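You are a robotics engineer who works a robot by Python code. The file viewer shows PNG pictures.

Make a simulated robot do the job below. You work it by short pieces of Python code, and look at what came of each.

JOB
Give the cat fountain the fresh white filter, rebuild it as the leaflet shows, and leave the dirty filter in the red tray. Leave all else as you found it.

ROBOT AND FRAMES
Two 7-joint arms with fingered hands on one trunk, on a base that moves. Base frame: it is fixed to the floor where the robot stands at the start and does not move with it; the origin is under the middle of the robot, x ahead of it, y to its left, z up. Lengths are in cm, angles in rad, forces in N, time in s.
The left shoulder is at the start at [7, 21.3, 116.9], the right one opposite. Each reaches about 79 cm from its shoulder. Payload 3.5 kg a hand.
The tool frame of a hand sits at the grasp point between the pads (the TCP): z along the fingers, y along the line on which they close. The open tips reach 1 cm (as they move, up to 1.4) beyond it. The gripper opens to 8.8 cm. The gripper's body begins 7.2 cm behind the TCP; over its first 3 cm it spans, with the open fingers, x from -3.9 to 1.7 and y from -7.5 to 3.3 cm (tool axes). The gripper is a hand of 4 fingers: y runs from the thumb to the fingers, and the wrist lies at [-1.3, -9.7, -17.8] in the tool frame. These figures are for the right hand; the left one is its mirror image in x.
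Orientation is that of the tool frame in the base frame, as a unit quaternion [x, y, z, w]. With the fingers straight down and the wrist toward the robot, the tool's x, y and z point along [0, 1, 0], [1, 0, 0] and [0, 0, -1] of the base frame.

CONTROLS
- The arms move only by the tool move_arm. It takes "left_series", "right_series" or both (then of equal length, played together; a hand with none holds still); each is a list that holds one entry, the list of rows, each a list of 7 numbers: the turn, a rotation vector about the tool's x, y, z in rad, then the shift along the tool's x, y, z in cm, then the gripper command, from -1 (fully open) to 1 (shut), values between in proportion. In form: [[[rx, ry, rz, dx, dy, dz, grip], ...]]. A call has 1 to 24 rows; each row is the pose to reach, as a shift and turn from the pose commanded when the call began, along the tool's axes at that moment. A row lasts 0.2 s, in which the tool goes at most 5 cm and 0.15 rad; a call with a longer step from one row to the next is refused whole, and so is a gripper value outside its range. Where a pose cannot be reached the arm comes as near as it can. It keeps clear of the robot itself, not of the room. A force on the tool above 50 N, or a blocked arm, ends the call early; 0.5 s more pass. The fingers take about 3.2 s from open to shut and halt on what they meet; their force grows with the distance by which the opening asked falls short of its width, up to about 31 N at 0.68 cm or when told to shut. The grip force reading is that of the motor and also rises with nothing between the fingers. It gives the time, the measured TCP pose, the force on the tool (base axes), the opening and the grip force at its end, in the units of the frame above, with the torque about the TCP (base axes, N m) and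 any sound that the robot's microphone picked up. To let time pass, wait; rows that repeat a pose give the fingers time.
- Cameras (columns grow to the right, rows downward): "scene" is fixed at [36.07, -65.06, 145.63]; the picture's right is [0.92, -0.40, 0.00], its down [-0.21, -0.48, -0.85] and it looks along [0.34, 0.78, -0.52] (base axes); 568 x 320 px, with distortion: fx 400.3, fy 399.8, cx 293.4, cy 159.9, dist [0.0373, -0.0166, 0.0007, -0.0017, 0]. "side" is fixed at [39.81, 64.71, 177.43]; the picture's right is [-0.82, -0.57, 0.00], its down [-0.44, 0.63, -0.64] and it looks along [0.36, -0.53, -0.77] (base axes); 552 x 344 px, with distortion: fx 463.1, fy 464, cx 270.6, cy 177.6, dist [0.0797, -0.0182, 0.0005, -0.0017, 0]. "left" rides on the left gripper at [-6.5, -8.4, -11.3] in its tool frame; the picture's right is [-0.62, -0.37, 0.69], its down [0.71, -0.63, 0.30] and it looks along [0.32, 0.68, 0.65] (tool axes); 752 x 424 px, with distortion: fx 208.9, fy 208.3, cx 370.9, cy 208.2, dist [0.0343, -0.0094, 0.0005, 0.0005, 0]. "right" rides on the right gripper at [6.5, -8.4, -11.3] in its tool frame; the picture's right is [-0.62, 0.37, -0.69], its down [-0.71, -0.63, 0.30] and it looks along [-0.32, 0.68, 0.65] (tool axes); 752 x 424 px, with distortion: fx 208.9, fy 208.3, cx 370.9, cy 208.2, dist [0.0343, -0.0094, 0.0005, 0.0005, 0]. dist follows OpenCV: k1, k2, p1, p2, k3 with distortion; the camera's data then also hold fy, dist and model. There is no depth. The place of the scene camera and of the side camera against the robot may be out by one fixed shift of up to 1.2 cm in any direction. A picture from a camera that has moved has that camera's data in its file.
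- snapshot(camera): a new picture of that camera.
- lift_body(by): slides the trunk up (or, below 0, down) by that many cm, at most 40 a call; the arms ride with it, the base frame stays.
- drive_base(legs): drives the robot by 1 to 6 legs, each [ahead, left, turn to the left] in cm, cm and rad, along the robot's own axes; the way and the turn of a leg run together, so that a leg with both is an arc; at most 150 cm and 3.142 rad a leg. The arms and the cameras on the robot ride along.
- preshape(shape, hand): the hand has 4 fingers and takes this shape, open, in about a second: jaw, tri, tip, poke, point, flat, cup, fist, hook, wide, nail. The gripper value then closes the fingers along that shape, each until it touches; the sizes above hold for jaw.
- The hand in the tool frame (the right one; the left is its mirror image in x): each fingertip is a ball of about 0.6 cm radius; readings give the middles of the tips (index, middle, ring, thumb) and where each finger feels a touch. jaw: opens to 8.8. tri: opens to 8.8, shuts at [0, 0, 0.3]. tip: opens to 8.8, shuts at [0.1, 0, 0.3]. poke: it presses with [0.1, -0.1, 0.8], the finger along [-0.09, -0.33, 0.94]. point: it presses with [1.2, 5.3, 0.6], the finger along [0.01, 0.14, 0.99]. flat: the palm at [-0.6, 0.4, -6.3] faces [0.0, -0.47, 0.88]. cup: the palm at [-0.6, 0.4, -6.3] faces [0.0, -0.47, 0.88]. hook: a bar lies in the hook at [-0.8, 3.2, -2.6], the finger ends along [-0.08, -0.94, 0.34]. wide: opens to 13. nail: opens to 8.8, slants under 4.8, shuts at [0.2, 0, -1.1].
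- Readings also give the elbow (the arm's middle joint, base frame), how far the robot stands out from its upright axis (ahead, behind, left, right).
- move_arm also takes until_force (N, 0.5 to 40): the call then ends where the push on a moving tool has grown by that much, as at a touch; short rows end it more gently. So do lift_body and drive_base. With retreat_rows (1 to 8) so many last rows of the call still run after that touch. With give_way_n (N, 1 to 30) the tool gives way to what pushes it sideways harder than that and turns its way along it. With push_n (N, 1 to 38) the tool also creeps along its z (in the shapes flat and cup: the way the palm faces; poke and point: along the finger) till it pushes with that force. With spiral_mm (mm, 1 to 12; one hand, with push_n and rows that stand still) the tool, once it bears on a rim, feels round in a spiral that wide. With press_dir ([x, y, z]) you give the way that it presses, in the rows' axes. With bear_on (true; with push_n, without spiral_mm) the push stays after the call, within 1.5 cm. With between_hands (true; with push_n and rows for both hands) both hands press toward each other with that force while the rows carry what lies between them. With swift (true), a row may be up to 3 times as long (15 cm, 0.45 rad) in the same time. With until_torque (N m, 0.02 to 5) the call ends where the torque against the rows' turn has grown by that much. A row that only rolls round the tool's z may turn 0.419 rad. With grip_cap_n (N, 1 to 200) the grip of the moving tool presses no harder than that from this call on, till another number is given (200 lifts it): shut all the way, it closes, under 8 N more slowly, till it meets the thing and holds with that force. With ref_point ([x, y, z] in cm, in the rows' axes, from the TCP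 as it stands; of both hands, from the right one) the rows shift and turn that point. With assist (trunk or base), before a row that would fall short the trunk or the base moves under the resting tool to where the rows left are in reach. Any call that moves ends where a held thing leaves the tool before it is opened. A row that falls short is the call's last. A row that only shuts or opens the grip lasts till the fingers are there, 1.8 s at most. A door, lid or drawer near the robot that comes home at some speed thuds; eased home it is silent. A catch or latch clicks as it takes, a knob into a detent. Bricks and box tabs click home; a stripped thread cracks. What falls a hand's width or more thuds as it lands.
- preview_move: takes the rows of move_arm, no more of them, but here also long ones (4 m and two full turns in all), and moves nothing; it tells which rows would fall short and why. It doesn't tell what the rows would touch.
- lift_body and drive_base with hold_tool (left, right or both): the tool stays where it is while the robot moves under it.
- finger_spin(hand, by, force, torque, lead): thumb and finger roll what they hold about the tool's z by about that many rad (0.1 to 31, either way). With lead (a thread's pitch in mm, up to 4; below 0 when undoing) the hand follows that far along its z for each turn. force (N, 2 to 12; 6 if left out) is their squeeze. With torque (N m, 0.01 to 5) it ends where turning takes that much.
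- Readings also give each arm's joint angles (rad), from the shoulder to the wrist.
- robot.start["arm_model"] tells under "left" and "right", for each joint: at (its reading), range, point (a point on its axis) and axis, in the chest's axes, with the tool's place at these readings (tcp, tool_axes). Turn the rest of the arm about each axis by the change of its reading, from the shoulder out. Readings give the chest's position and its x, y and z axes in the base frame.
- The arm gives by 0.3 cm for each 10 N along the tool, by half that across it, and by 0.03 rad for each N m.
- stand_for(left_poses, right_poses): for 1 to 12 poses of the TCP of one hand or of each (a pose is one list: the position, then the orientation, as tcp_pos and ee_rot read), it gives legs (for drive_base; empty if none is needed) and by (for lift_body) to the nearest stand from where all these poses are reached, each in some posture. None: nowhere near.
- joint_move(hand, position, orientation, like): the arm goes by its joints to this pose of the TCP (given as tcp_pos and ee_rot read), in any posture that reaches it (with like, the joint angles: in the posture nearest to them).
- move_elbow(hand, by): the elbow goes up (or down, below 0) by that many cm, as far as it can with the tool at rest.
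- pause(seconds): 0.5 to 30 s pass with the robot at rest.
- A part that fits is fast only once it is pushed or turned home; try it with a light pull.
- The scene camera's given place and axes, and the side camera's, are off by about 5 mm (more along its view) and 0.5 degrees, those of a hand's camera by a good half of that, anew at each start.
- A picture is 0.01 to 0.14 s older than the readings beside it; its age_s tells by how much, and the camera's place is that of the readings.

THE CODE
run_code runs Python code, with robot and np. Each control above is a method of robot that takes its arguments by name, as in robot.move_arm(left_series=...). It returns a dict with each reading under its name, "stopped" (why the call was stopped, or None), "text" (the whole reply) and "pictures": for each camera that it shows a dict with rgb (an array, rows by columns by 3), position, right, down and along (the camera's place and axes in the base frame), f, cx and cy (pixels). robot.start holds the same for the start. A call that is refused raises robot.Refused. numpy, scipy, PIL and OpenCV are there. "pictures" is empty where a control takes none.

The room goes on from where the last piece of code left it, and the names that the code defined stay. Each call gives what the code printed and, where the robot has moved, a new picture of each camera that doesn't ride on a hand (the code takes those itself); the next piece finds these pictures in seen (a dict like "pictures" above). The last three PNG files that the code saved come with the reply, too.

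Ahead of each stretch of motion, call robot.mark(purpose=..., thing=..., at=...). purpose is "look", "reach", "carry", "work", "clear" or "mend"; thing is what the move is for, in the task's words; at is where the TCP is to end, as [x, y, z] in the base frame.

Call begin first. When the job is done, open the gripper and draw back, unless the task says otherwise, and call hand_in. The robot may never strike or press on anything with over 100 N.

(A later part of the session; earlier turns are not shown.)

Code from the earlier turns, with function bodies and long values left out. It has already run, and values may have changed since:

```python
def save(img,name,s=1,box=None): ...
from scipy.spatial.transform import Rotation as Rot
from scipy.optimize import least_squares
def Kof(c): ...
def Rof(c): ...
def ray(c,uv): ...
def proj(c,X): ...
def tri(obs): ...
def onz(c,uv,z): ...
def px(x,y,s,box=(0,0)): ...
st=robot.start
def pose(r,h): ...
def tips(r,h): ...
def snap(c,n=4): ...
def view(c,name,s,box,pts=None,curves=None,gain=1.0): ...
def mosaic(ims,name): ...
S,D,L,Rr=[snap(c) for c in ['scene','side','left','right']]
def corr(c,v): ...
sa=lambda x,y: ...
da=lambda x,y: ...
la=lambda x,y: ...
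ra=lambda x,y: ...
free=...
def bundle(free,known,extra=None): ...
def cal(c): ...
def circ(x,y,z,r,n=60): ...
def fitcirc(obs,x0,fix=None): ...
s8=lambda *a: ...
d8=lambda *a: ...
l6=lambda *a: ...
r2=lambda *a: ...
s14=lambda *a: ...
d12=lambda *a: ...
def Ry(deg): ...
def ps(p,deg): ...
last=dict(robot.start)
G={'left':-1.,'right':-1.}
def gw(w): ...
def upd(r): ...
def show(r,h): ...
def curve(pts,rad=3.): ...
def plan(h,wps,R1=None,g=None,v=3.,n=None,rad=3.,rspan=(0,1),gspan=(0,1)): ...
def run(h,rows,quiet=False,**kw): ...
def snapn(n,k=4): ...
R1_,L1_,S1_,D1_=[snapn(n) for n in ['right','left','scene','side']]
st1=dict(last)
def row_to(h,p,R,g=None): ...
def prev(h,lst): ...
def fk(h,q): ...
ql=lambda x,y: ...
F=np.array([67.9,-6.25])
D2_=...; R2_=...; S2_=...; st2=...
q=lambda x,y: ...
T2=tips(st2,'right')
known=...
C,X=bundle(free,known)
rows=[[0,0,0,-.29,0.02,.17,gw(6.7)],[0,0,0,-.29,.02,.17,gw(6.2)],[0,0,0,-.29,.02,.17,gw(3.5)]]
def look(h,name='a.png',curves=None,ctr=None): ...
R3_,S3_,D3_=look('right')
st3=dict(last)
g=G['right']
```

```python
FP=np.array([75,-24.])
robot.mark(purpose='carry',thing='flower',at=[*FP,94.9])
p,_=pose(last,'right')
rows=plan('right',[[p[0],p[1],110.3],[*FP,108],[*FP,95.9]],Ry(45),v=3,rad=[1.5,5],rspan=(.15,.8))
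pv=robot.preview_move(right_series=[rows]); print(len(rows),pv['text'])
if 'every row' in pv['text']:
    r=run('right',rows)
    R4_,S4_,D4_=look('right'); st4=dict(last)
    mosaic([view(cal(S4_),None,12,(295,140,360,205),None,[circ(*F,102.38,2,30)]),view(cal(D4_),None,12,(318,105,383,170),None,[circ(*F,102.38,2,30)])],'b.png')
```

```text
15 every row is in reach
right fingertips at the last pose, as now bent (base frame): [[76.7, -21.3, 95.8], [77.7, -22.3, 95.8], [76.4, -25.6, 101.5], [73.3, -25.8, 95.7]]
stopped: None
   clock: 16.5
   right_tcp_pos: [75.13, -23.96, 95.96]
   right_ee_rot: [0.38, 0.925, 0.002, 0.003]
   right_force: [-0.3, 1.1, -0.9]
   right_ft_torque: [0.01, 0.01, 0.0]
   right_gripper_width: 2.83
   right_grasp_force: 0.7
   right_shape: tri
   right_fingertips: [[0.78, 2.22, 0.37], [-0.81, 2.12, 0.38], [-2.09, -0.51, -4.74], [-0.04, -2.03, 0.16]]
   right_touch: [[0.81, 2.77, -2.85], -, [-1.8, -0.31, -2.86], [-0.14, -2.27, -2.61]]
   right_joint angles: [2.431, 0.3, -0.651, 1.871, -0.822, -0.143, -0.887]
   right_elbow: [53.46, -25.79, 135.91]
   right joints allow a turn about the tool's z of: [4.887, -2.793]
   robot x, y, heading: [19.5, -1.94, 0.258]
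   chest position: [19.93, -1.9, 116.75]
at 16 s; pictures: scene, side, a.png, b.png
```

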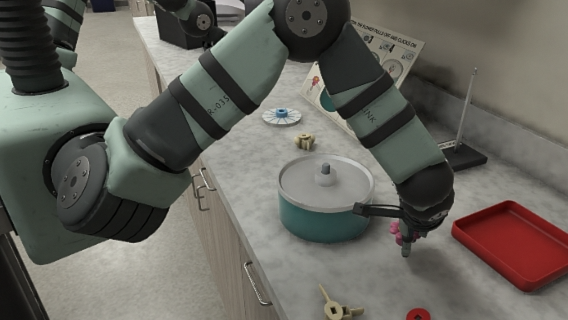

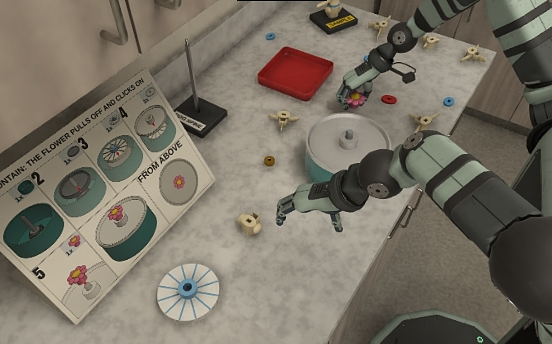

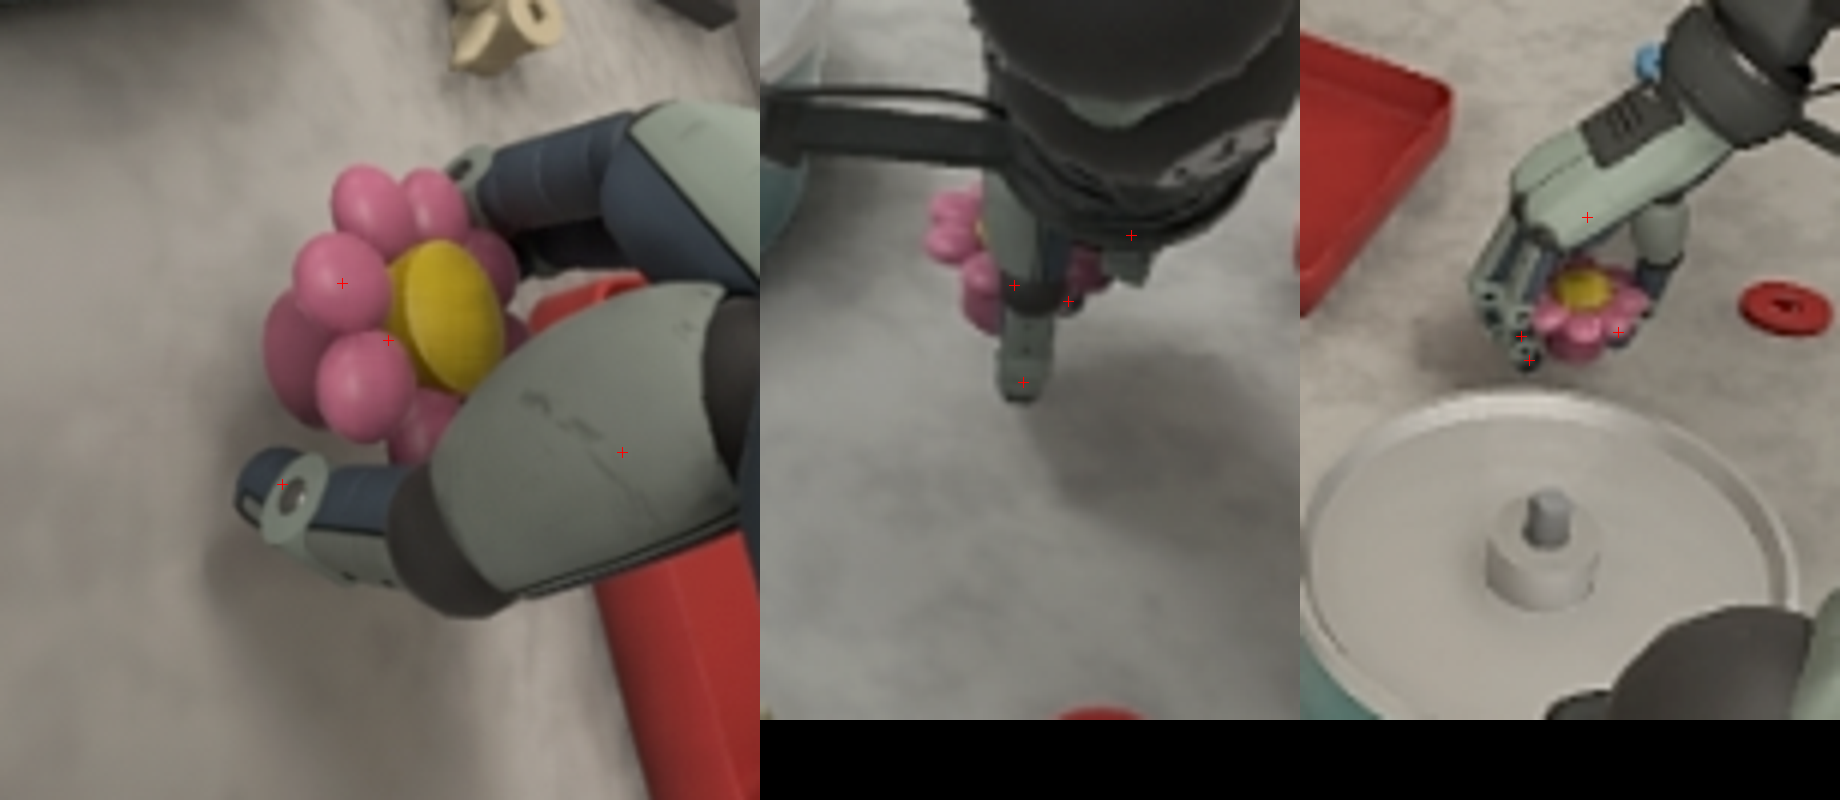

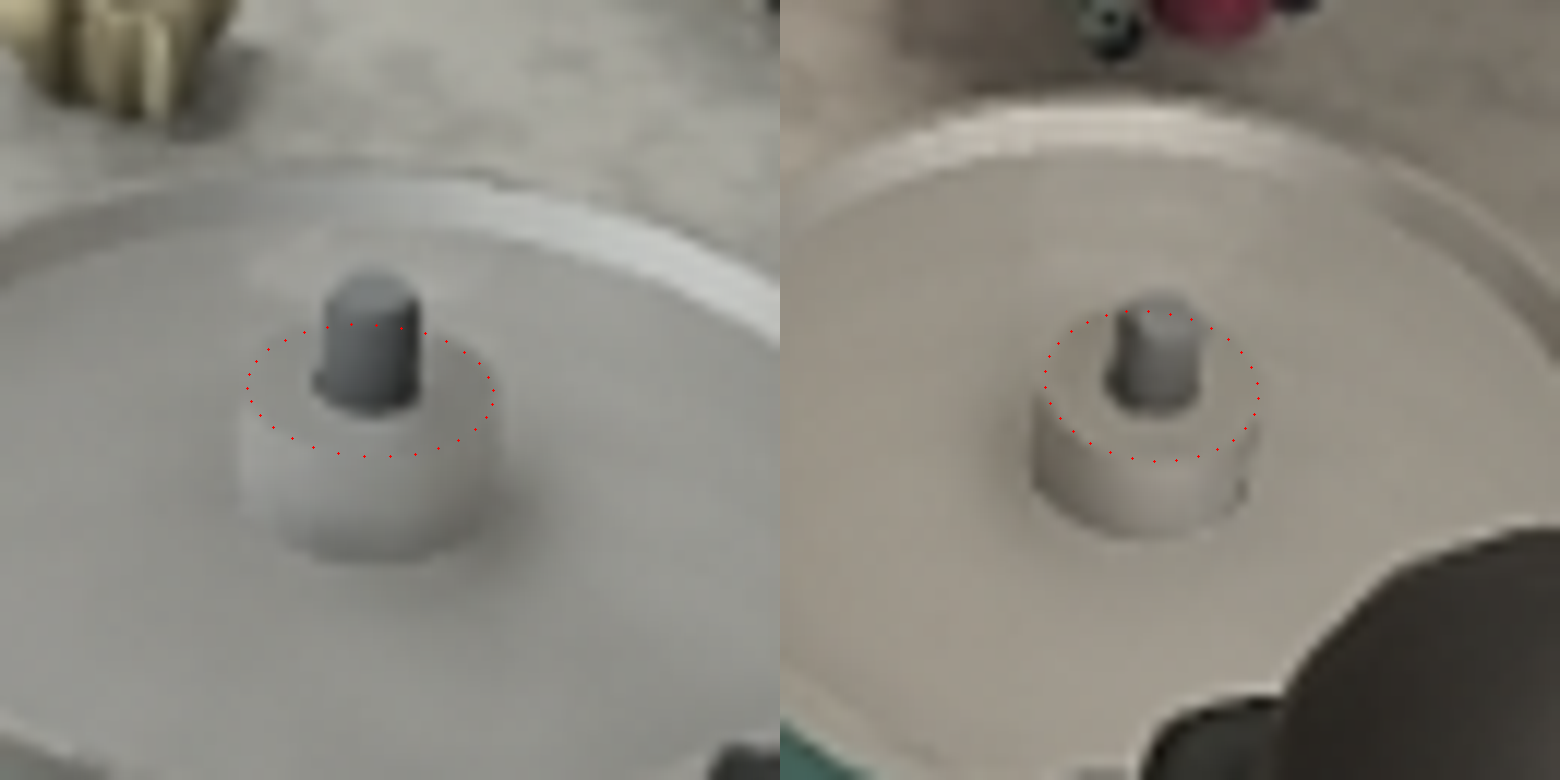

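```python
u,v=proj(cal(S4_),pose(last,'right')[0])[0].round().astype(int); bS=(u-25,v-32,u+25,v+18)
u,v=proj(cal(D4_),pose(last,'right')[0])[0].round().astype(int); bD=(u-22,v-28,u+22,v+16); print(bS,bD)
view(cal(R4_),'a.png',10,(330,180,430,290),gain=1.3)
mosaic([view(cal(S4_),None,16,bS,gain=1.3),view(cal(D4_),None,18,bD,gain=1.3)],'b.png')
```

```text
(np.int64(382), np.int64(213), np.int64(432), np.int64(263)) (np.int64(331), np.int64(75), np.int64(375), np.int64(119))
at 16 s; pictures: a.png, b.png
```

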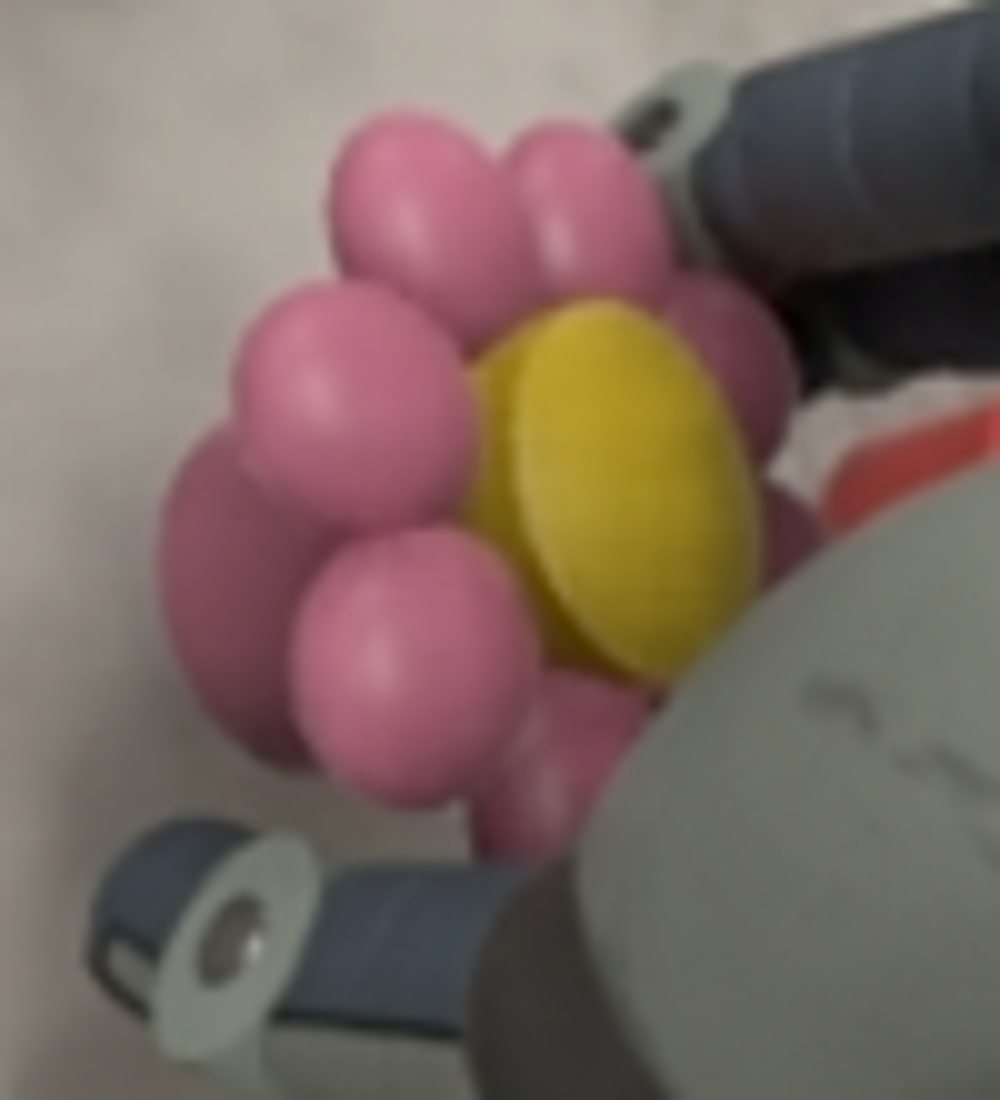

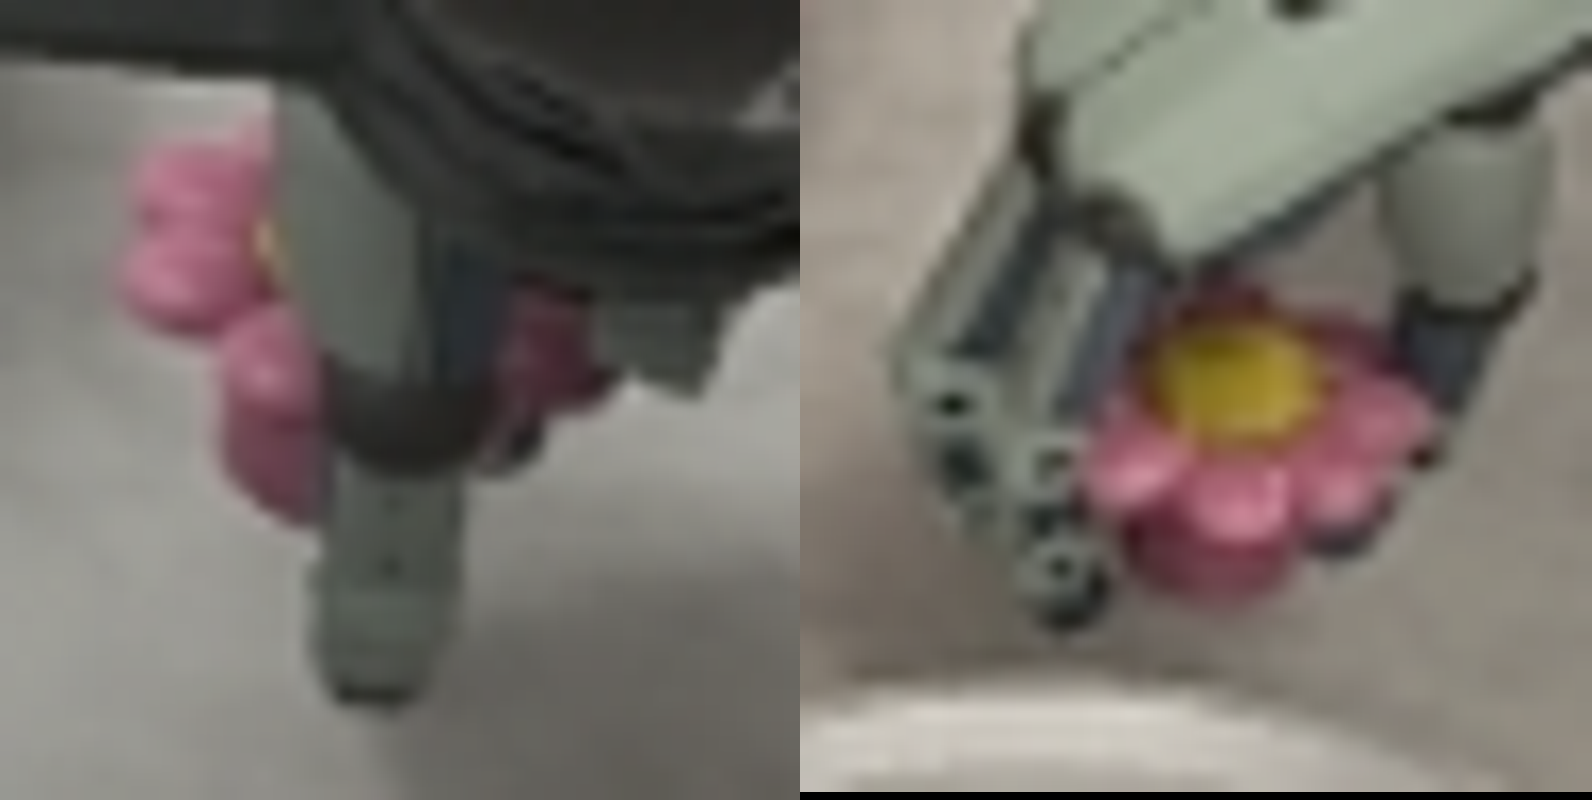

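```python
a_,s_,d_=cal(R4_),cal(S4_),cal(D4_)
qa=lambda x,y:px(x,y,10,(330,180)); qs=lambda x,y:px(x,y,16,bS); qd=lambda x,y:px(x-800,y,18,bD)
p4,Rt4=pose(st4,'right')
def dcurve(c,cu,uv):
    w=proj(c,cu); k=np.argmin(np.linalg.norm(w-uv,axis=1)); t=w[(k+1)%len(w)]-w[k-1]; t/=np.linalg.norm(t); e=np.array(uv)-w[k]; return t[0]*e[1]-t[1]*e[0]
def fl(v):
    Rm=Rot.from_rotvec(v[3:]).as_matrix(); W=lambda Y:np.atleast_2d(Y)@Rm.T+v[:3]; return W
pet=lambda a:[2.0*np.cos(np.radians(a)),2.0*np.sin(np.radians(a)),-.5]
def res(v):
    W=fl(v); r=[]
    for c,uv,Y in [(a_,qa(638,490),[0,0,-.05]),(d_,qd(1238,380),[0,0,0]),(a_,qa(357,405),pet(157.5)),(a_,qa(415,665),pet(202.5)),(a_,qa(435,232),pet(112.5)),(a_,qa(580,232),pet(67.5)),(d_,qd(1240,490),pet(112.5)),(d_,qd(1325,475),pet(157.5)),(d_,qd(1143,458),pet(67.5)),(d_,qd(1372,415),pet(202.5)),(s_,qs(200,275),pet(157.5))]:
        r+=list(proj(c,W(Y))[0]-uv)
    for c,uv in [(a_,qa(215,437)),(a_,qa(158,570)),(a_,qa(200,705)),(a_,qa(290,772)),(s_,qs(225,450)),(s_,qs(300,522)),(d_,qd(1215,606)),(d_,qd(1135,555)),(d_,qd(1290,560))]: r.append(dcurve(c,W(circ(0,0,-2.95,1.32,200)),uv))
    for uv in [(600,298),(518,420),(560,590),(665,682),(760,560),(715,385)]: r.append(dcurve(a_,W(circ(0,0,-.08,1.2,200)),qa(*uv)))
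    return r
o=least_squares(res,np.r_[p4+[0,0,3.3],0,0,0],diff_step=None); print(o.x.round(3),np.round(o.fun,1))
W=fl(o.x); ax=Rot.from_rotvec(o.x[3:]).apply([0,0,1])
print('top in tool',Rt4.T@(o.x[:3]-p4),'foot in tool',Rt4.T@(W([0,0,-3])[0]-p4),'axis in tool',Rt4.T@ax,np.degrees(np.arccos(ax[2])))
print('tube top',tri([(s_,px(373,293,12,(295,140))),(d_,px(1160-780,318,12,(318,105)))]))
```

```text
[ 7.4724e+01 -2.3360e+01  9.9356e+01 -1.7000e-02  4.2000e-02  8.1000e-02] [ 0.1 -0.3  0.6 -0.4  0.4 -0.5  0.9 -0.3  0.2 -0.4  0.1  0.1  0.2  0.1
  1.1 -0.3 -0.   0.1  0.9 -0.5 -0.1  1.3  0.   1.4  1.5  0.2 -0.4 -0.6
  0.8  0.5 -0.9  0.8 -1.  -0.6  0.2  1.   1.5]
top in tool [ 0.6968696   0.16136985 -3.39770579] foot in tool [ 0.75709036  0.01515608 -0.40187619] axis in tool [-0.02007359  0.04873792 -0.99860987] 2.6180379329335595
tube top (array([ 67.92,  -6.16, 104.18]), [[0.1, -0.1], [0.1, 0.1]])
at 16 s; pictures: none, as the robot has not moved
```

```python
robot.mark(purpose='mend',thing='flower',at=[75.1,-24,93.55])
p,Ra=pose(last,'right')
rows=plan('right',[[p[0],p[1],93.55]],Ra@Rot.from_rotvec([0,.17,0]).as_matrix(),n=5)
rows+= [rows[-1][:6]+[gw(4.0)]]
r=run('right',rows)
_=look('right')
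```

```text
stopped: None
   clock: 19.6
   right_tcp_pos: [75.2, -23.83, 93.59]
   right_ee_rot: [0.378, 0.922, 0.032, -0.075]
   right_force: [-0.1, 0.5, -0.4]
   right_ft_torque: [0.01, -0.04, 0.0]
   right_gripper_width: 3.93
   right_grasp_force: 0.0
   right_shape: tri
   right_fingertips: [[0.8, 2.63, 0.37], [-0.89, 2.62, 0.4], [-2.1, -0.57, -4.72], [-0.01, -2.75, 0.15]]
   right_joint angles: [2.334, 0.431, -0.59, 1.716, -0.869, -0.284, -0.792]
   right_elbow: [55.3, -28.59, 133.09]
   right joints allow a turn about the tool's z of: [5.061, -1.047]
   robot x, y, heading: [19.5, -1.94, 0.258]
   chest position: [19.94, -1.91, 116.75]
at 20 s; pictures: scene, side, a.png
```

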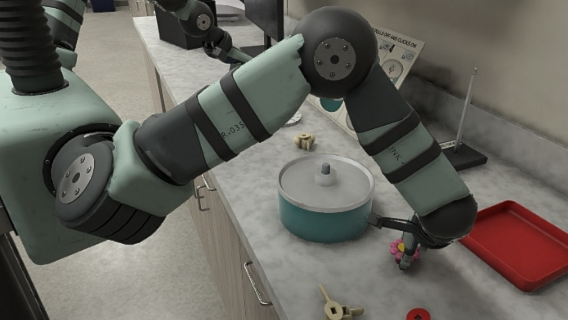

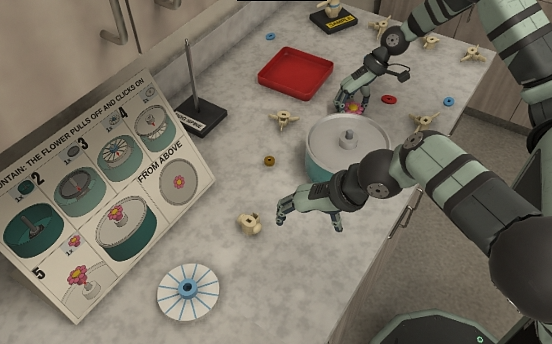

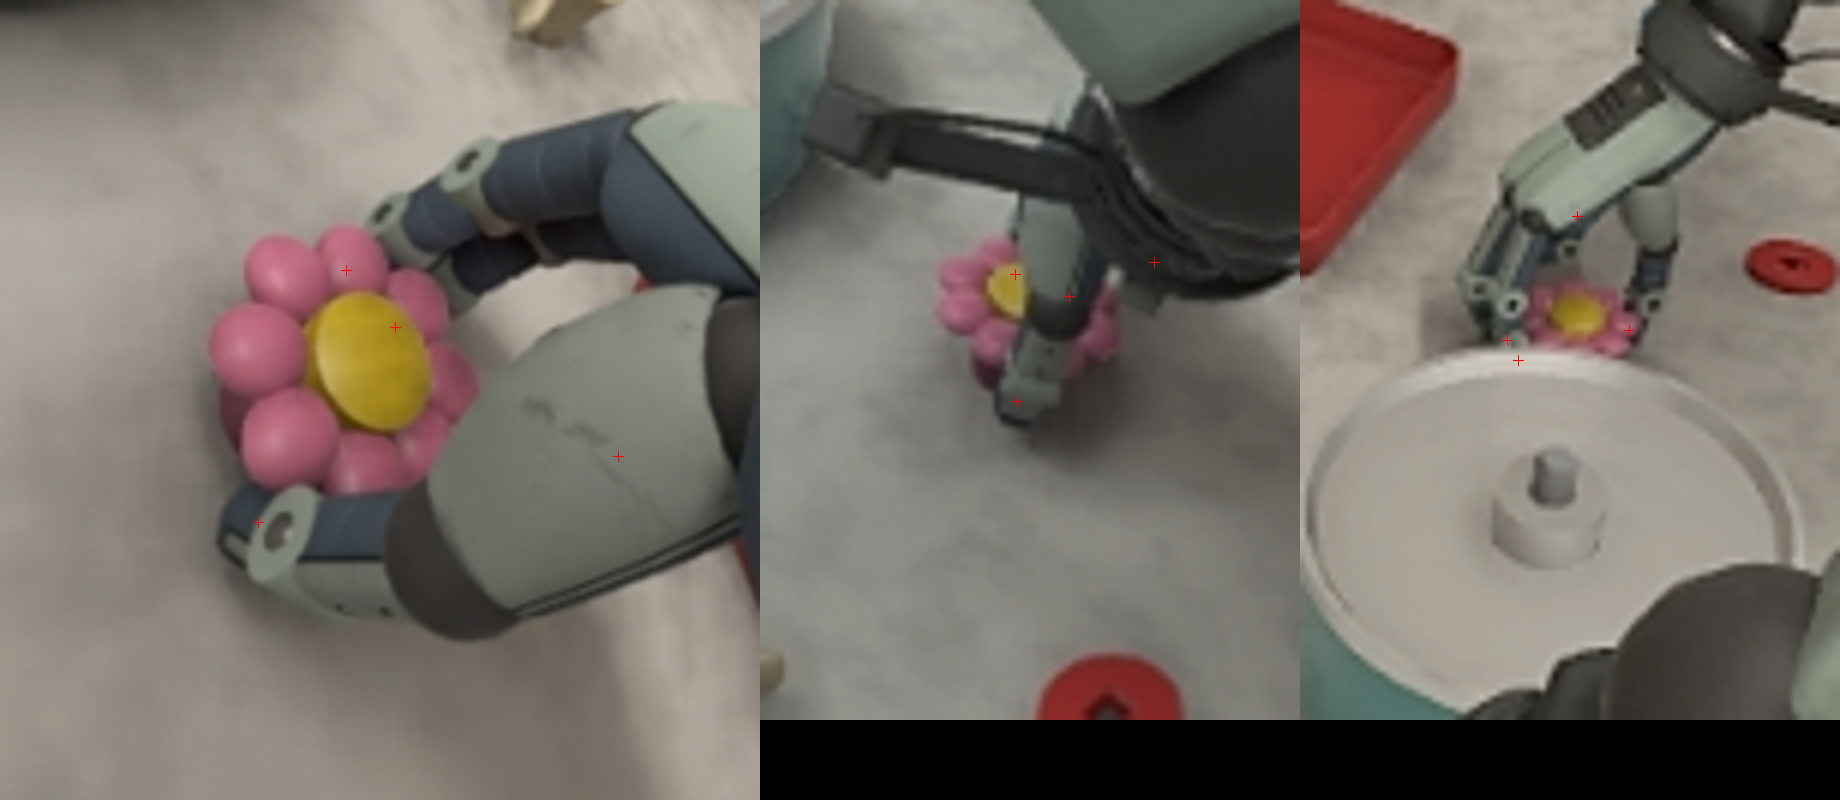

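```python
def run2(rl,rr,**kw):
    n=max(len(rl),len(rr)); rl=rl+[rl[-1]]*(n-len(rl)); rr=rr+[rr[-1]]*(n-len(rr))
    pv=robot.preview_move(left_series=[rl],right_series=[rr])
    if 'every row' not in pv['text']: print(pv['text']); return None
    r=upd(robot.move_arm(left_series=[rl],right_series=[rr],**kw)); G['left']=rl[-1][6]; G['right']=rr[-1][6]; print(r['stopped'],r['text']); return r
F=np.array([67.93,-6.22])
robot.mark(purpose='clear',thing='flower',at=[75,-26,107])
run('right',[[0,0,0,0,0,0,gw(6.8)]],quiet=True)
robot.mark(purpose='reach',thing='lid',at=[*F,101.6])
upd(robot.preshape(shape='tri',hand='left'))
p,_=pose(last,'right')
rl=plan('left',[[*F,109.3],[*F,103.6]],Ry(-30),g=gw(6.0),v=3,rad=4,rspan=(0,.85))
rr=plan('right',[[p[0],p[1],101],[75,-26,107]],Ry(45),n=len(rl),rspan=(.3,1))
r=run2(rl,rr)
if r:
    L5_,S5_,D5_=look('left',curves=[circ(*F,100.35,2,30),circ(*F,102.4,2,30)]); R5_=snapn('right'); st5=dict(last)
    view(cal(R5_),'b.png',2,(0,0,752,424))
```

```text
None [75.2, -23.84, 93.61] [-0.3, -0.4, 0.5] 6.86 0.0 []
None clock: 25.8
left_tcp_pos: [67.68, -6.19, 103.71]
left_ee_rot: [0.866, 0.501, 0.001, 0.0]
left_force: [0.9, 0.8, -0.3]
left_ft_torque: [0.02, -0.04, 0.01]
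left_gripper_width: 5.88
left_grasp_force: 0.0
left_shape: tri
left_fingertips: [[-0.66, 3.5, 0.34], [0.72, 3.57, 0.39], [2.16, -0.63, -4.64], [-0.04, -3.56, 0.22]]
left_joint angles: [2.34, -0.164, 1.051, 1.627, 0.56, -0.126, -0.374]
left_elbow: [43.38, 19.33, 135.77]
right_tcp_pos: [75.09, -26.14, 107.06]
right_ee_rot: [0.385, 0.923, 0.002, -0.004]
right_force: [0.7, -0.5, 0.5]
right_ft_torque: [0.03, 0.01, 0.03]
right_gripper_width: 6.87
right_grasp_force: 0.0
right_shape: tri
right_fingertips: [[0.84, 4.04, 0.33], [-0.73, 3.95, 0.38], [-2.1, -0.57, -4.72], [-0.06, -4.06, 0.24]]
right_joint angles: [2.69, 0.248, -0.757, 1.801, -0.866, -0.438, -0.733]
right_elbow: [47.73, -25.88, 141.25]
left joints allow a turn about the tool's z of: [1.745, -0.349]
right joints allow a turn about the tool's z of: [1.396, -1.047]
trunk travel left (down, up): [-73.2, 10.8]
robot x, y, heading: [19.5, -1.94, 0.258]
stands out: [53.3, 26.5, 27.2, 50.1]
chest position: [20.0, -1.97, 116.88]
chest axes: [[0.9657, 0.2596, -0.0029], [-0.2596, 0.9657, 0.0017], [0.0033, -0.0009, 1.0]]
at 26 s; pictures: scene, side, a.png, b.png
```

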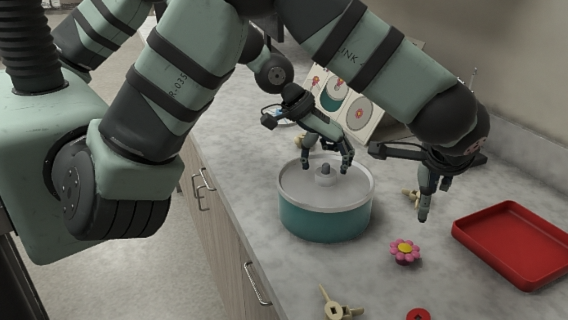

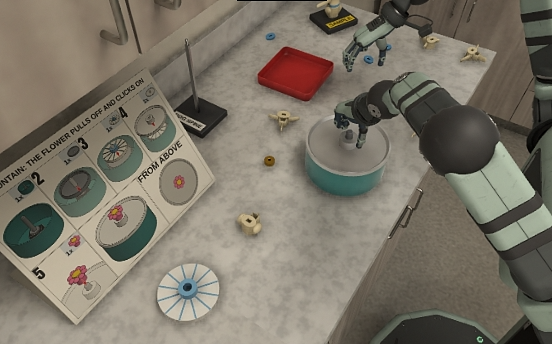

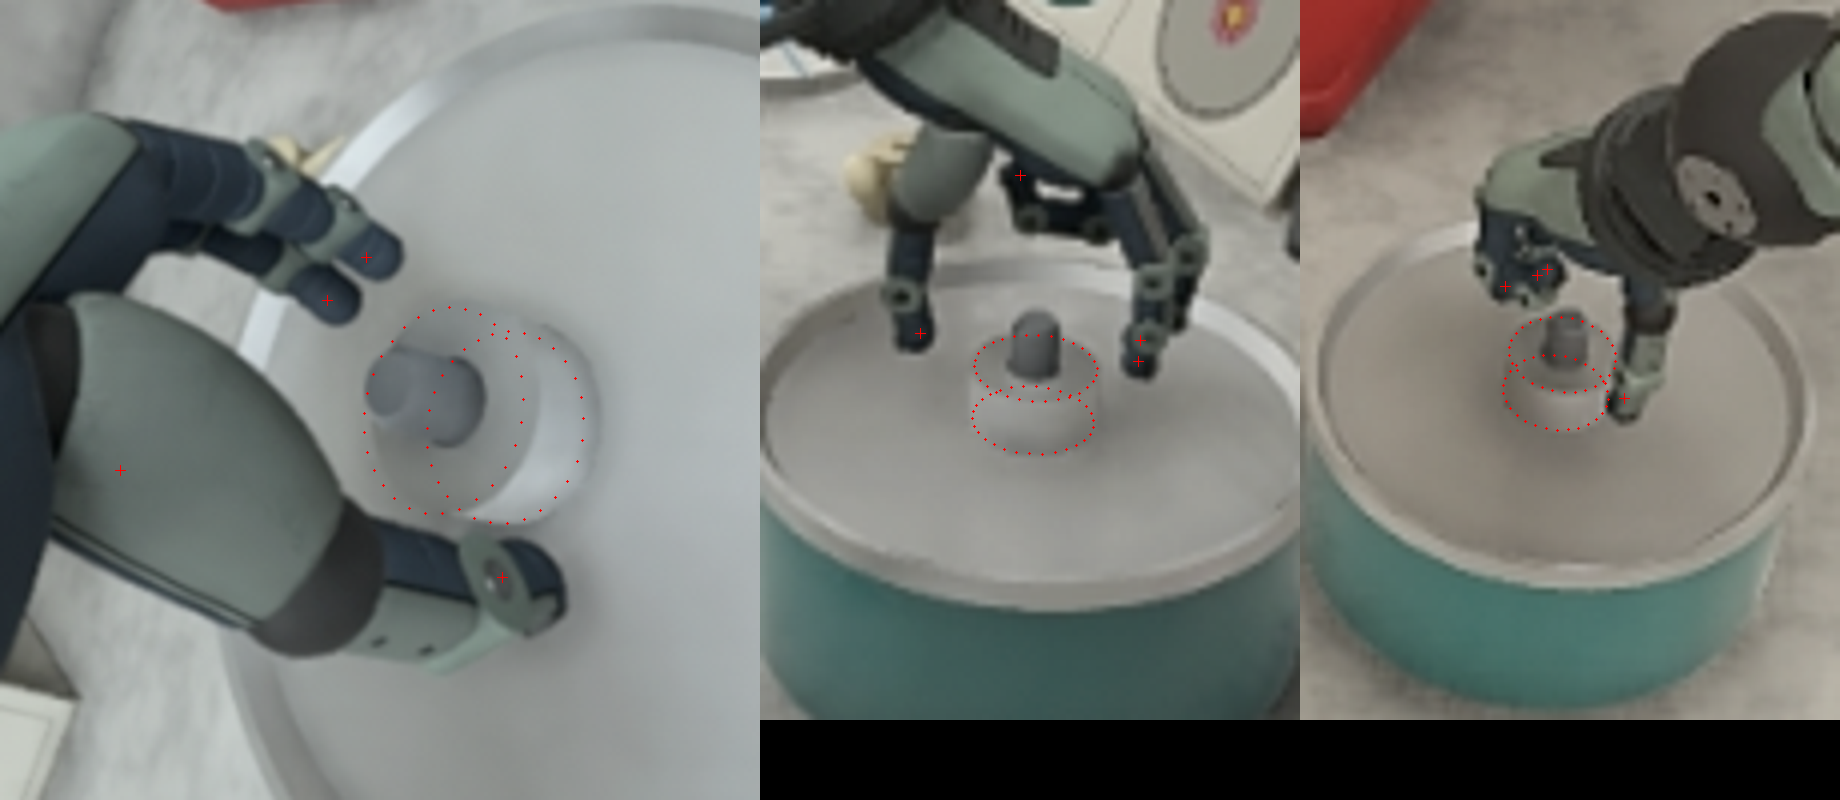

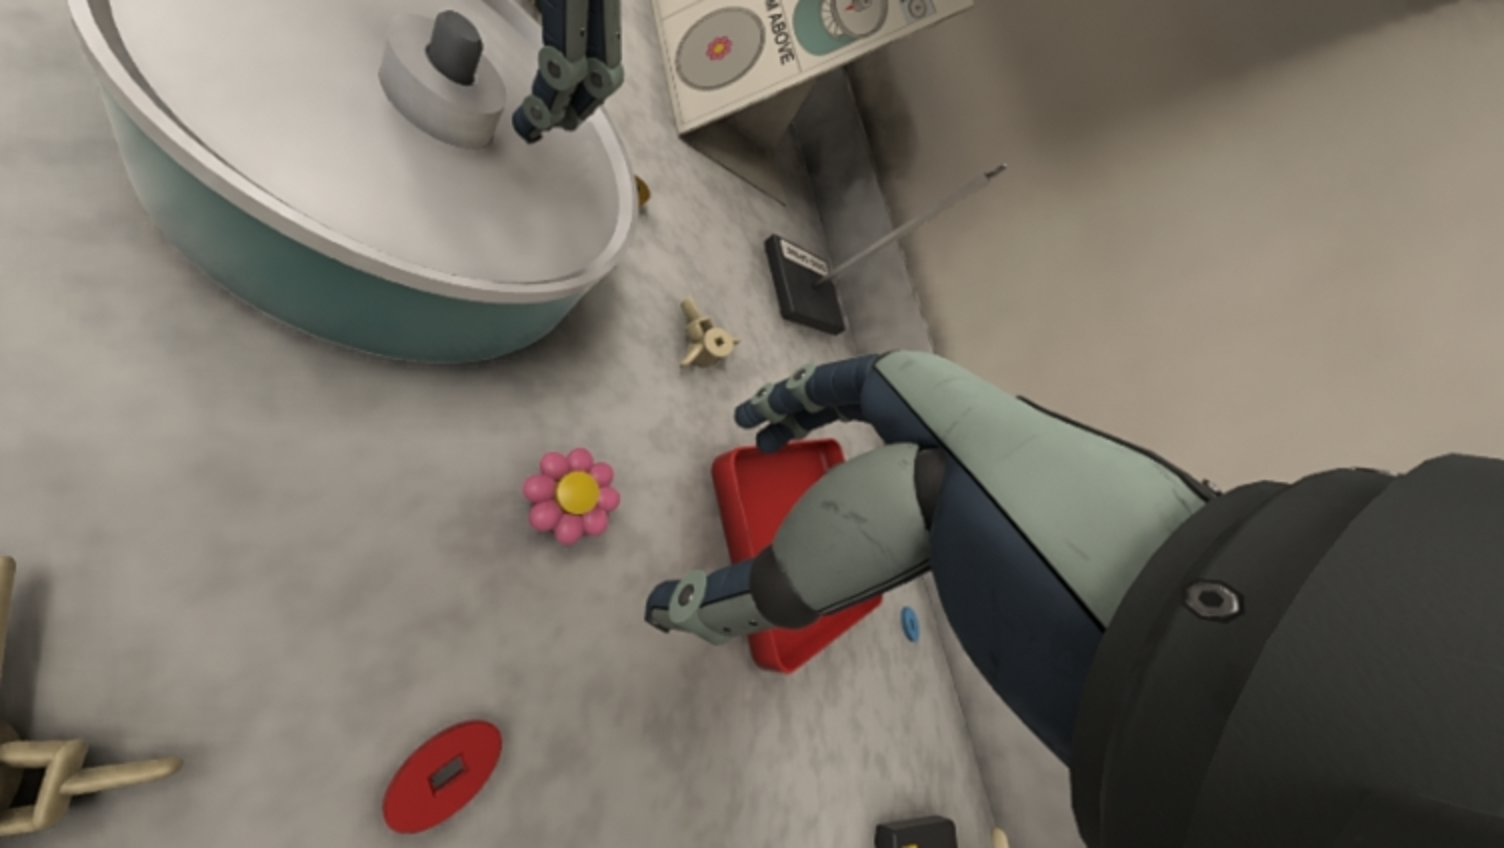

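```python
for c,s in [(L,st),(L1_,st1),(L5_,st5),(Rr,st),(R1_,st1),(R2_,st2),(R3_,st3),(R4_,st4),(R5_,st5)]:
    p,R=pose(s,c['name']); print(c['name'],(R.T@(c['position']-p)).round(2),(R.T@Rof(c)[2]).round(4),(R.T@Rof(c)[0]).round(4))
mosaic([view(cal(L5_),None,8,(340,190,450,320),tips(st5,'left'),gain=1.2),view(cal(R5_),None,7,(180,0,320,90),tips(st5,'left'),[circ(*F,100.35,2,30),circ(*F,102.4,2,30)],gain=1.2)],'a.png')
```

```text
left [ -6.43  -8.36 -11.65] [0.3239 0.6834 0.6542] [-0.6195 -0.3694  0.6926]
left [ -6.56  -8.29 -11.55] [0.3235 0.6843 0.6535] [-0.6199 -0.3685  0.6928]
left [ -6.54  -8.36 -11.35] [0.324  0.6838 0.6537] [-0.6201 -0.3683  0.6926]
right [  6.47  -8.31 -11.29] [-0.3241  0.6834  0.6542] [-0.6201  0.3687 -0.6924]
right [  6.51  -8.31 -11.39] [-0.326   0.6844  0.6522] [-0.6203  0.3657 -0.6939]
right [  6.37  -8.33 -11.31] [-0.3259  0.6832  0.6535] [-0.6203  0.3671 -0.6931]
right [  6.48  -8.37 -11.42] [-0.3225  0.6853  0.6529] [-0.6196  0.3686 -0.6929]
right [  6.45  -8.44 -11.38] [-0.3234  0.6835  0.6544] [-0.6189  0.3703 -0.6927]
right [  6.49  -8.45 -11.26] [-0.324   0.6845  0.653 ] [-0.6189  0.3687 -0.6936]
at 26 s; pictures: a.png
```

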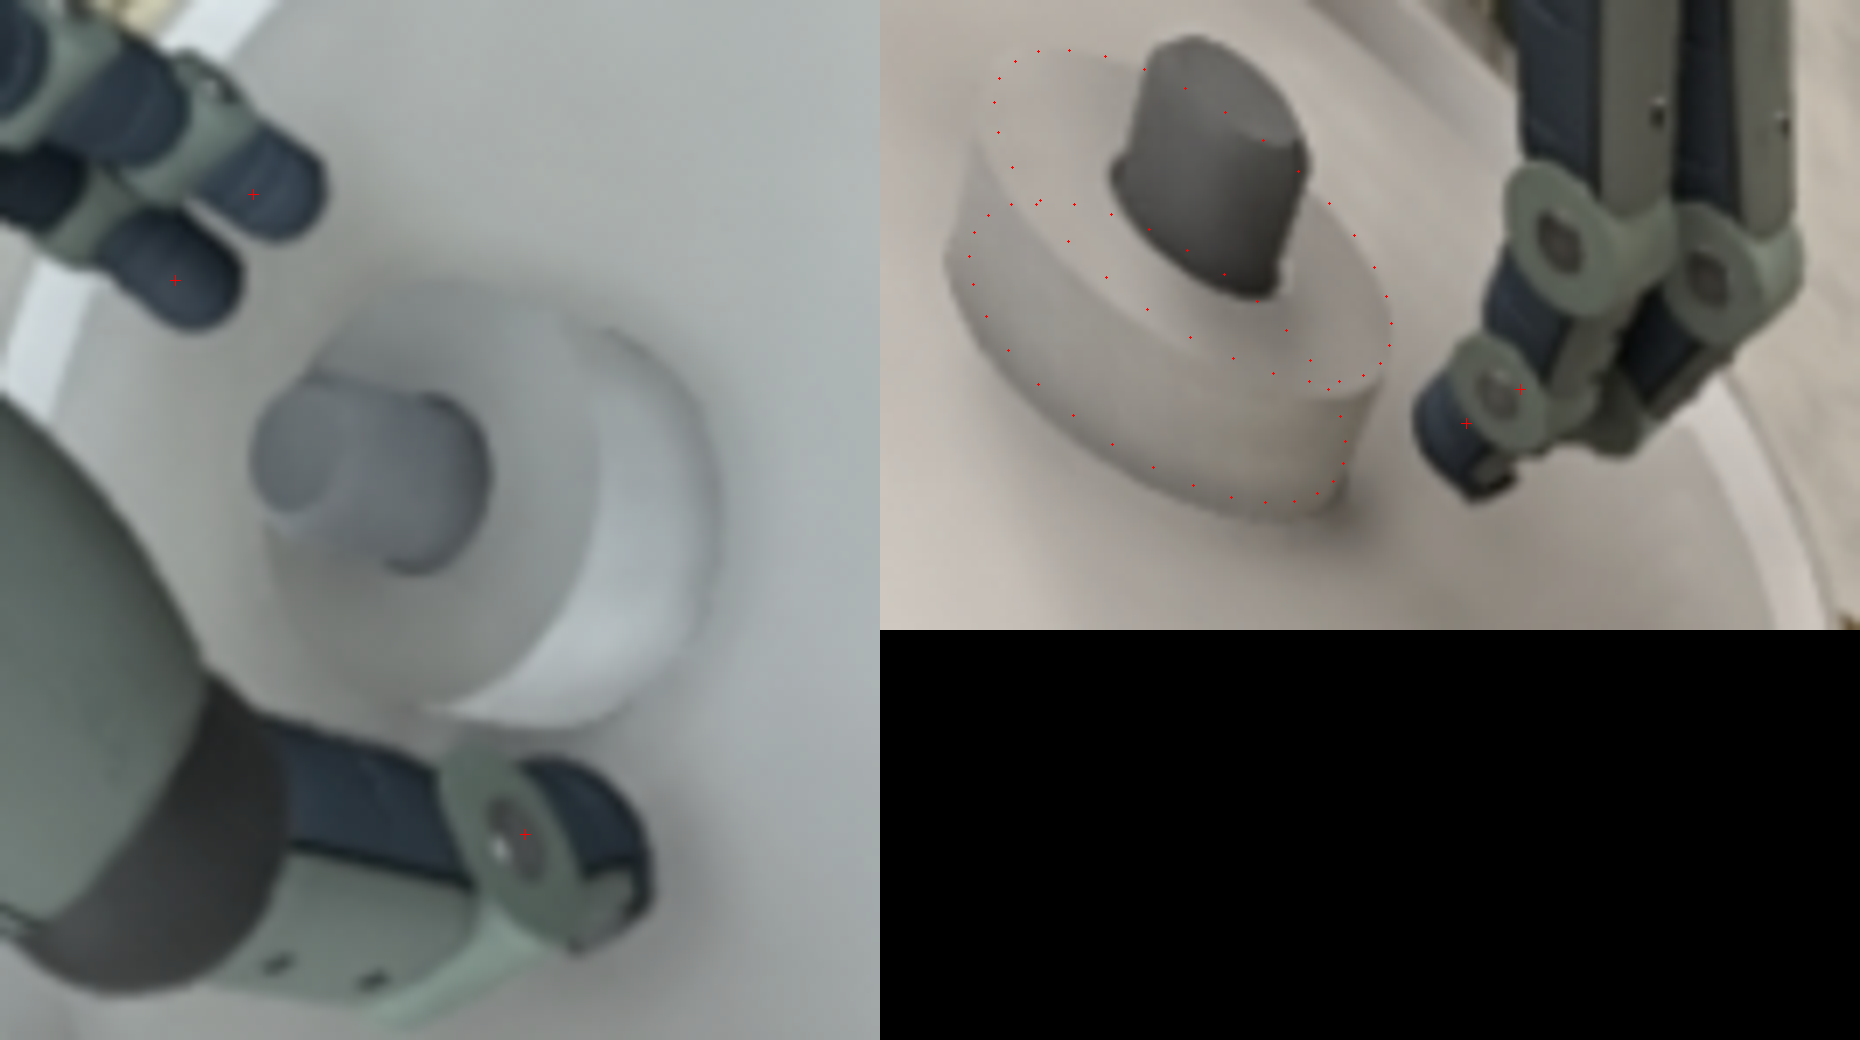

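```python
CO={'right':np.array([6.48,-8.37,-11.33]),'left':np.array([-6.48,-8.37,-11.33])}
def _m(r,a):
    r=np.array(r);a=np.array(a);M=np.array([r,np.cross(a,r),a]);U,_,V=np.linalg.svd(M);return U@V
CM={'right':_m([-.6197,.3684,-.693],[-.324,.684,.6535]),'left':_m([-.6197,-.3684,.693],[.324,.684,.6535])}
def cpose(c):
    R=Rof(c).T@CM[c['name']]; return np.array(c['position'])-R@CO[c['name']],R
for c,s in [(L,st),(L5_,st5),(R1_,st1),(R2_,st2),(R3_,st3),(R4_,st4)]: print(cpose(c)[0].round(2),s[c['name']+'_tcp_pos'])
def ctips(c,s): p,R=cpose(c); return p+np.array(s[c['name']+'_fingertips'])@R.T
TL,TR,T1,T2,T5=ctips(L,st),ctips(Rr,st),ctips(R1_,st1),ctips(R2_,st2),ctips(L5_,st5)
new=[TL[3],TL[0],TR[3],TR[2],TL[2],TL[3],TR[0],TR[3],TL[0],TL[1],TL[2],TR[0],TR[1],TR[2],T1[0],T1[1],T2[0],T2[1],T2[3],T2[0],T2[3]]
known=[(c,uv,x,max(s,.8)) for (c,uv,_,s),x in zip(known,new)]
ql=lambda x,y:(L5_,px(x,y,8,(340,190))); q5=lambda x,y:(R5_,px(x-880,y,7,(180,0))); q=lambda x,y:(R5_,px(x,y,2))
known+=[(*ql(276,190),T5[0],.8),(*ql(193,281),T5[1],.8),(*q5(1462,430),T5[0],1.2)]
free['tube']=[(S4_,px(373,287,12,(295,140))),(D4_,px(1161-780,313,12,(318,105))),ql(294,458),q5(1232,90)]
for k,o in dict(v1=q(718.5,342),red=q(446,773),lfl=q(719,48),lf1=q(680,134),rodtop=q(1005,166)).items(): free[k].append(o)
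C,X=bundle(free,known)
l8=lambda *a:[(cal(L5_),ql(x,y)[1]) for x,y in a]; r7=lambda *a:[(cal(R5_),q5(x,y)[1]) for x,y in a]
print('hub bottom',fitcirc(l8((610,330),(690,400),(720,510),(690,650),(620,712),(540,730))+r7((945,260),(990,350),(1100,452),(1270,520),(1335,500)),[67.9,-6.2,100.3,2]))
print('hub top',fitcirc(l8((565,330),(598,450),(570,600),(500,685),(430,707))+r7((975,130),(1050,255),(1180,350),(1320,398),(1380,370)),[67.9,-6.2,102.3,2]))
```

```text
[ 46.3   13.15 109.65] [46.3, 13.1, 109.34]
[ 67.65  -6.24 103.73] [67.68, -6.19, 103.71]
[ 68.24 -15.07 110.35] [68.18, -15.09, 110.27]
[ 67.76  -6.17 105.44] [67.63, -6.14, 105.46]
[ 68.01  -6.36 105.17] [68.02, -6.39, 105.07]
[ 75.09 -24.03  96.  ] [75.13, -23.96, 95.96]
flower [ 68.    -6.3  105.56] [0.06 0.04 0.07] [[0.4, 0.2], [-0.2, -0.1], [-0.0, -0.1], [-0.4, 0.1], [0.2, -0.0]]
lf1 [91.   14.93 92.59] [0.11 0.08 0.12] [[-0.3, -0.0], [-0.1, -0.3], [0.2, -0.3], [-0.6, 0.0], [-0.1, 0.0], [0.3, 0.2]]
lf2 [89.81 56.69 93.13] [0.21 0.17 0.27] [[-0.5, 0.3], [-0.2, -0.2]]
lf3 [105.74  15.14 118.64] [0.17 0.12 0.12] [[-0.2, -0.2], [-0.2, 0.2], [0.3, -0.3]]
lf4 [104.61  56.63 118.78] [0.43 0.42 0.15] [[-0.1, -0.1], [-0.4, 0.1], [0.5, -0.1]]
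lfl [93.76 23.24 98.26] [0.13 0.1  0.12] [[0.4, -0.4], [0.2, -0.0], [0.3, 0.4], [0.2, 0.3], [0.6, -0.1]]
rodtop [108.26   0.26 116.16] [0.15 0.09 0.1 ] [[0.1, 0.3], [-0.1, 0.1], [-0.0, -0.0], [0.1, 0.2], [0.0, -0.4]]
rodbot [108.27   0.3   94.52] [0.18 0.11 0.16] [[-0.1, -0.2], [-0.1, -0.2], [-0.7, -0.1], [-0.8, 0.8]]
v1 [ 88.87 -11.43  94.68] [0.11 0.07 0.11] [[0.2, 0.1], [0.2, 0.2], [-0.4, 0.7], [0.1, -0.2], [0.5, -0.3]]
v2 [ 57.37 -30.18  94.71] [0.09 0.1  0.13] [[0.1, -0.0], [0.1, 0.1]]
v2tip [ 58.16 -24.04  93.54] [0.09 0.06 0.09] [[-0.2, -0.1], [-0.3, -0.2], [-0.0, 0.1]]
v3 [76.1  21.61 95.78] [0.11 0.08 0.13] [[0.4, -0.3], [0.1, -0.1], [0.0, 0.2], [0.1, 0.2]]
red [ 69.44 -35.01  92.68] [0.07 0.06 0.12] [[-0.3, 0.2], [0.5, -0.1], [-0.2, 0.8], [0.6, -0.2]]
nut [83.54  3.14 93.64] [0.12 0.07 0.13] [[-0.2, -0.0], [-0.3, 0.2], [-0.4, 0.3], [-0.0, -0.3]]
filter [76.94 40.35 95.14] [0.14 0.14 0.2 ] [[0.1, -0.1], [0.0, 0.1]]
blue [113.77 -41.27  92.5 ] [0.32 0.25 0.23] [[-0.1, 0.2], [0.3, 0.1]]
b2 [ 82.56 -48.22  92.52] [0.48 0.85 0.66] [[0.0, -0.0], [-0.0, -0.0]]
b3 [ 80.84 -56.43  92.75] [0.6  1.34 0.88] [[0.1, -0.1], [-0.0, -0.0]]
tube [ 67.92  -6.26 104.21] [0.05 0.05 0.06] [[-0.1, 0.7], [0.3, 0.4], [0.1, -0.1], [0.4, -0.2]]
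[[-0.3, 0.1], [-1.0, -0.0], [0.7, -1.2], [0.1, -0.3], [-0.0, 0.4], [0.2, -0.5], [0.3, -0.2], [0.0, -0.2], [-0.5, 0.3], [-0.7, -0.9], [0.2, 0.1], [-0.5, -0.1], [-0.0, -0.9], [-0.1, -0.4], [0.5, 0.1], [-0.5, -0.1], [0.3, 0.1], [-1.0, -0.1], [-0.3, 0.2], [-0.0, -0.0], [-0.2, 0.7], [-0.2, 0.6], [0.5, -0.1], [-0.9, -0.6]]
scene [-6.700e-03  3.700e-03 -5.000e-04  7.580e-02  4.673e-01  7.737e-01]
side [-1.100e-03  1.000e-04 -1.100e-03 -6.461e-01  2.801e-01 -3.590e-01]
left [-0.0026  0.      0.001  -0.1423 -0.1938 -0.2342]
right [ 0.0082  0.001   0.002  -0.1458 -0.2027  0.0093]
hub bottom (array([ 67.94,  -6.31, 100.41,   2.15]), array([ 0.2,  0.1,  0. ,  1. ,  0.1, -0.5, -0.1, -0.7, -0.4,  0.3,  0. ]))
hub top (array([ 67.9 ,  -6.35, 102.42,   2.09]), array([ 0.7, -0.6, -0.1,  0.4,  0. , -0.4,  0.3, -0.2,  0.2, -0.3]))
at 26 s; pictures: none, as the robot has not moved
```

```python
def fixpose(h):
    c=snapn(h,1); p,R=cpose(c); last[h+'_tcp_pos']=(0.7*p+0.3*np.array(last[h+'_tcp_pos'])).round(3).tolist(); last[h+'_ee_rot']=Rot.from_matrix(R).as_quat().tolist(); return np.array(last[h+'_tcp_pos'])
F=np.array([67.93,-6.28])
fixpose('left')
rows=plan('left',[[67.9,-6.28,102.8],[67.9,-6.28,101.65]],n=4,rad=.5,g=gw(5.4))
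rows.append(rows[-1][:6]+[gw(2.6)])
r=run('left',rows,grip_cap_n=20)
L6_,S6_,D6_=look('left'); print(fixpose('left')); st6=dict(last); lid_seat=pose(last,'left')
```

```text
stopped: None
   clock: 28.2
   left_tcp_pos: [67.76, -6.13, 101.47]
   left_ee_rot: [0.866, 0.501, 0.001, 0.0]
   left_force: [-0.1, 0.1, -0.2]
   left_ft_torque: [0.02, 0.01, 0.04]
   left_gripper_width: 3.25
   left_grasp_force: 20.2
   left_shape: tri
   left_fingertips: [[-0.8, 2.44, 0.37], [0.66, 2.38, 0.26], [2.1, -0.6, -5.01], [-0.13, -2.28, 0.26]]
   left_touch: [[-0.67, 2.04, 0.29], [0.59, 2.14, 0.33], -, [0.02, -1.9, 0.2]]
   left_joint angles: [2.3, -0.185, 1.026, 1.628, 0.545, -0.079, -0.372]
   left_elbow: [44.15, 18.88, 134.75]
   left joints allow a turn about the tool's z of: [1.745, -0.175]
   robot x, y, heading: [19.5, -1.94, 0.258]
   chest position: [20.01, -1.97, 116.88]
[ 67.828  -6.226 101.611]
at 28 s; pictures: scene, side, a.png
```

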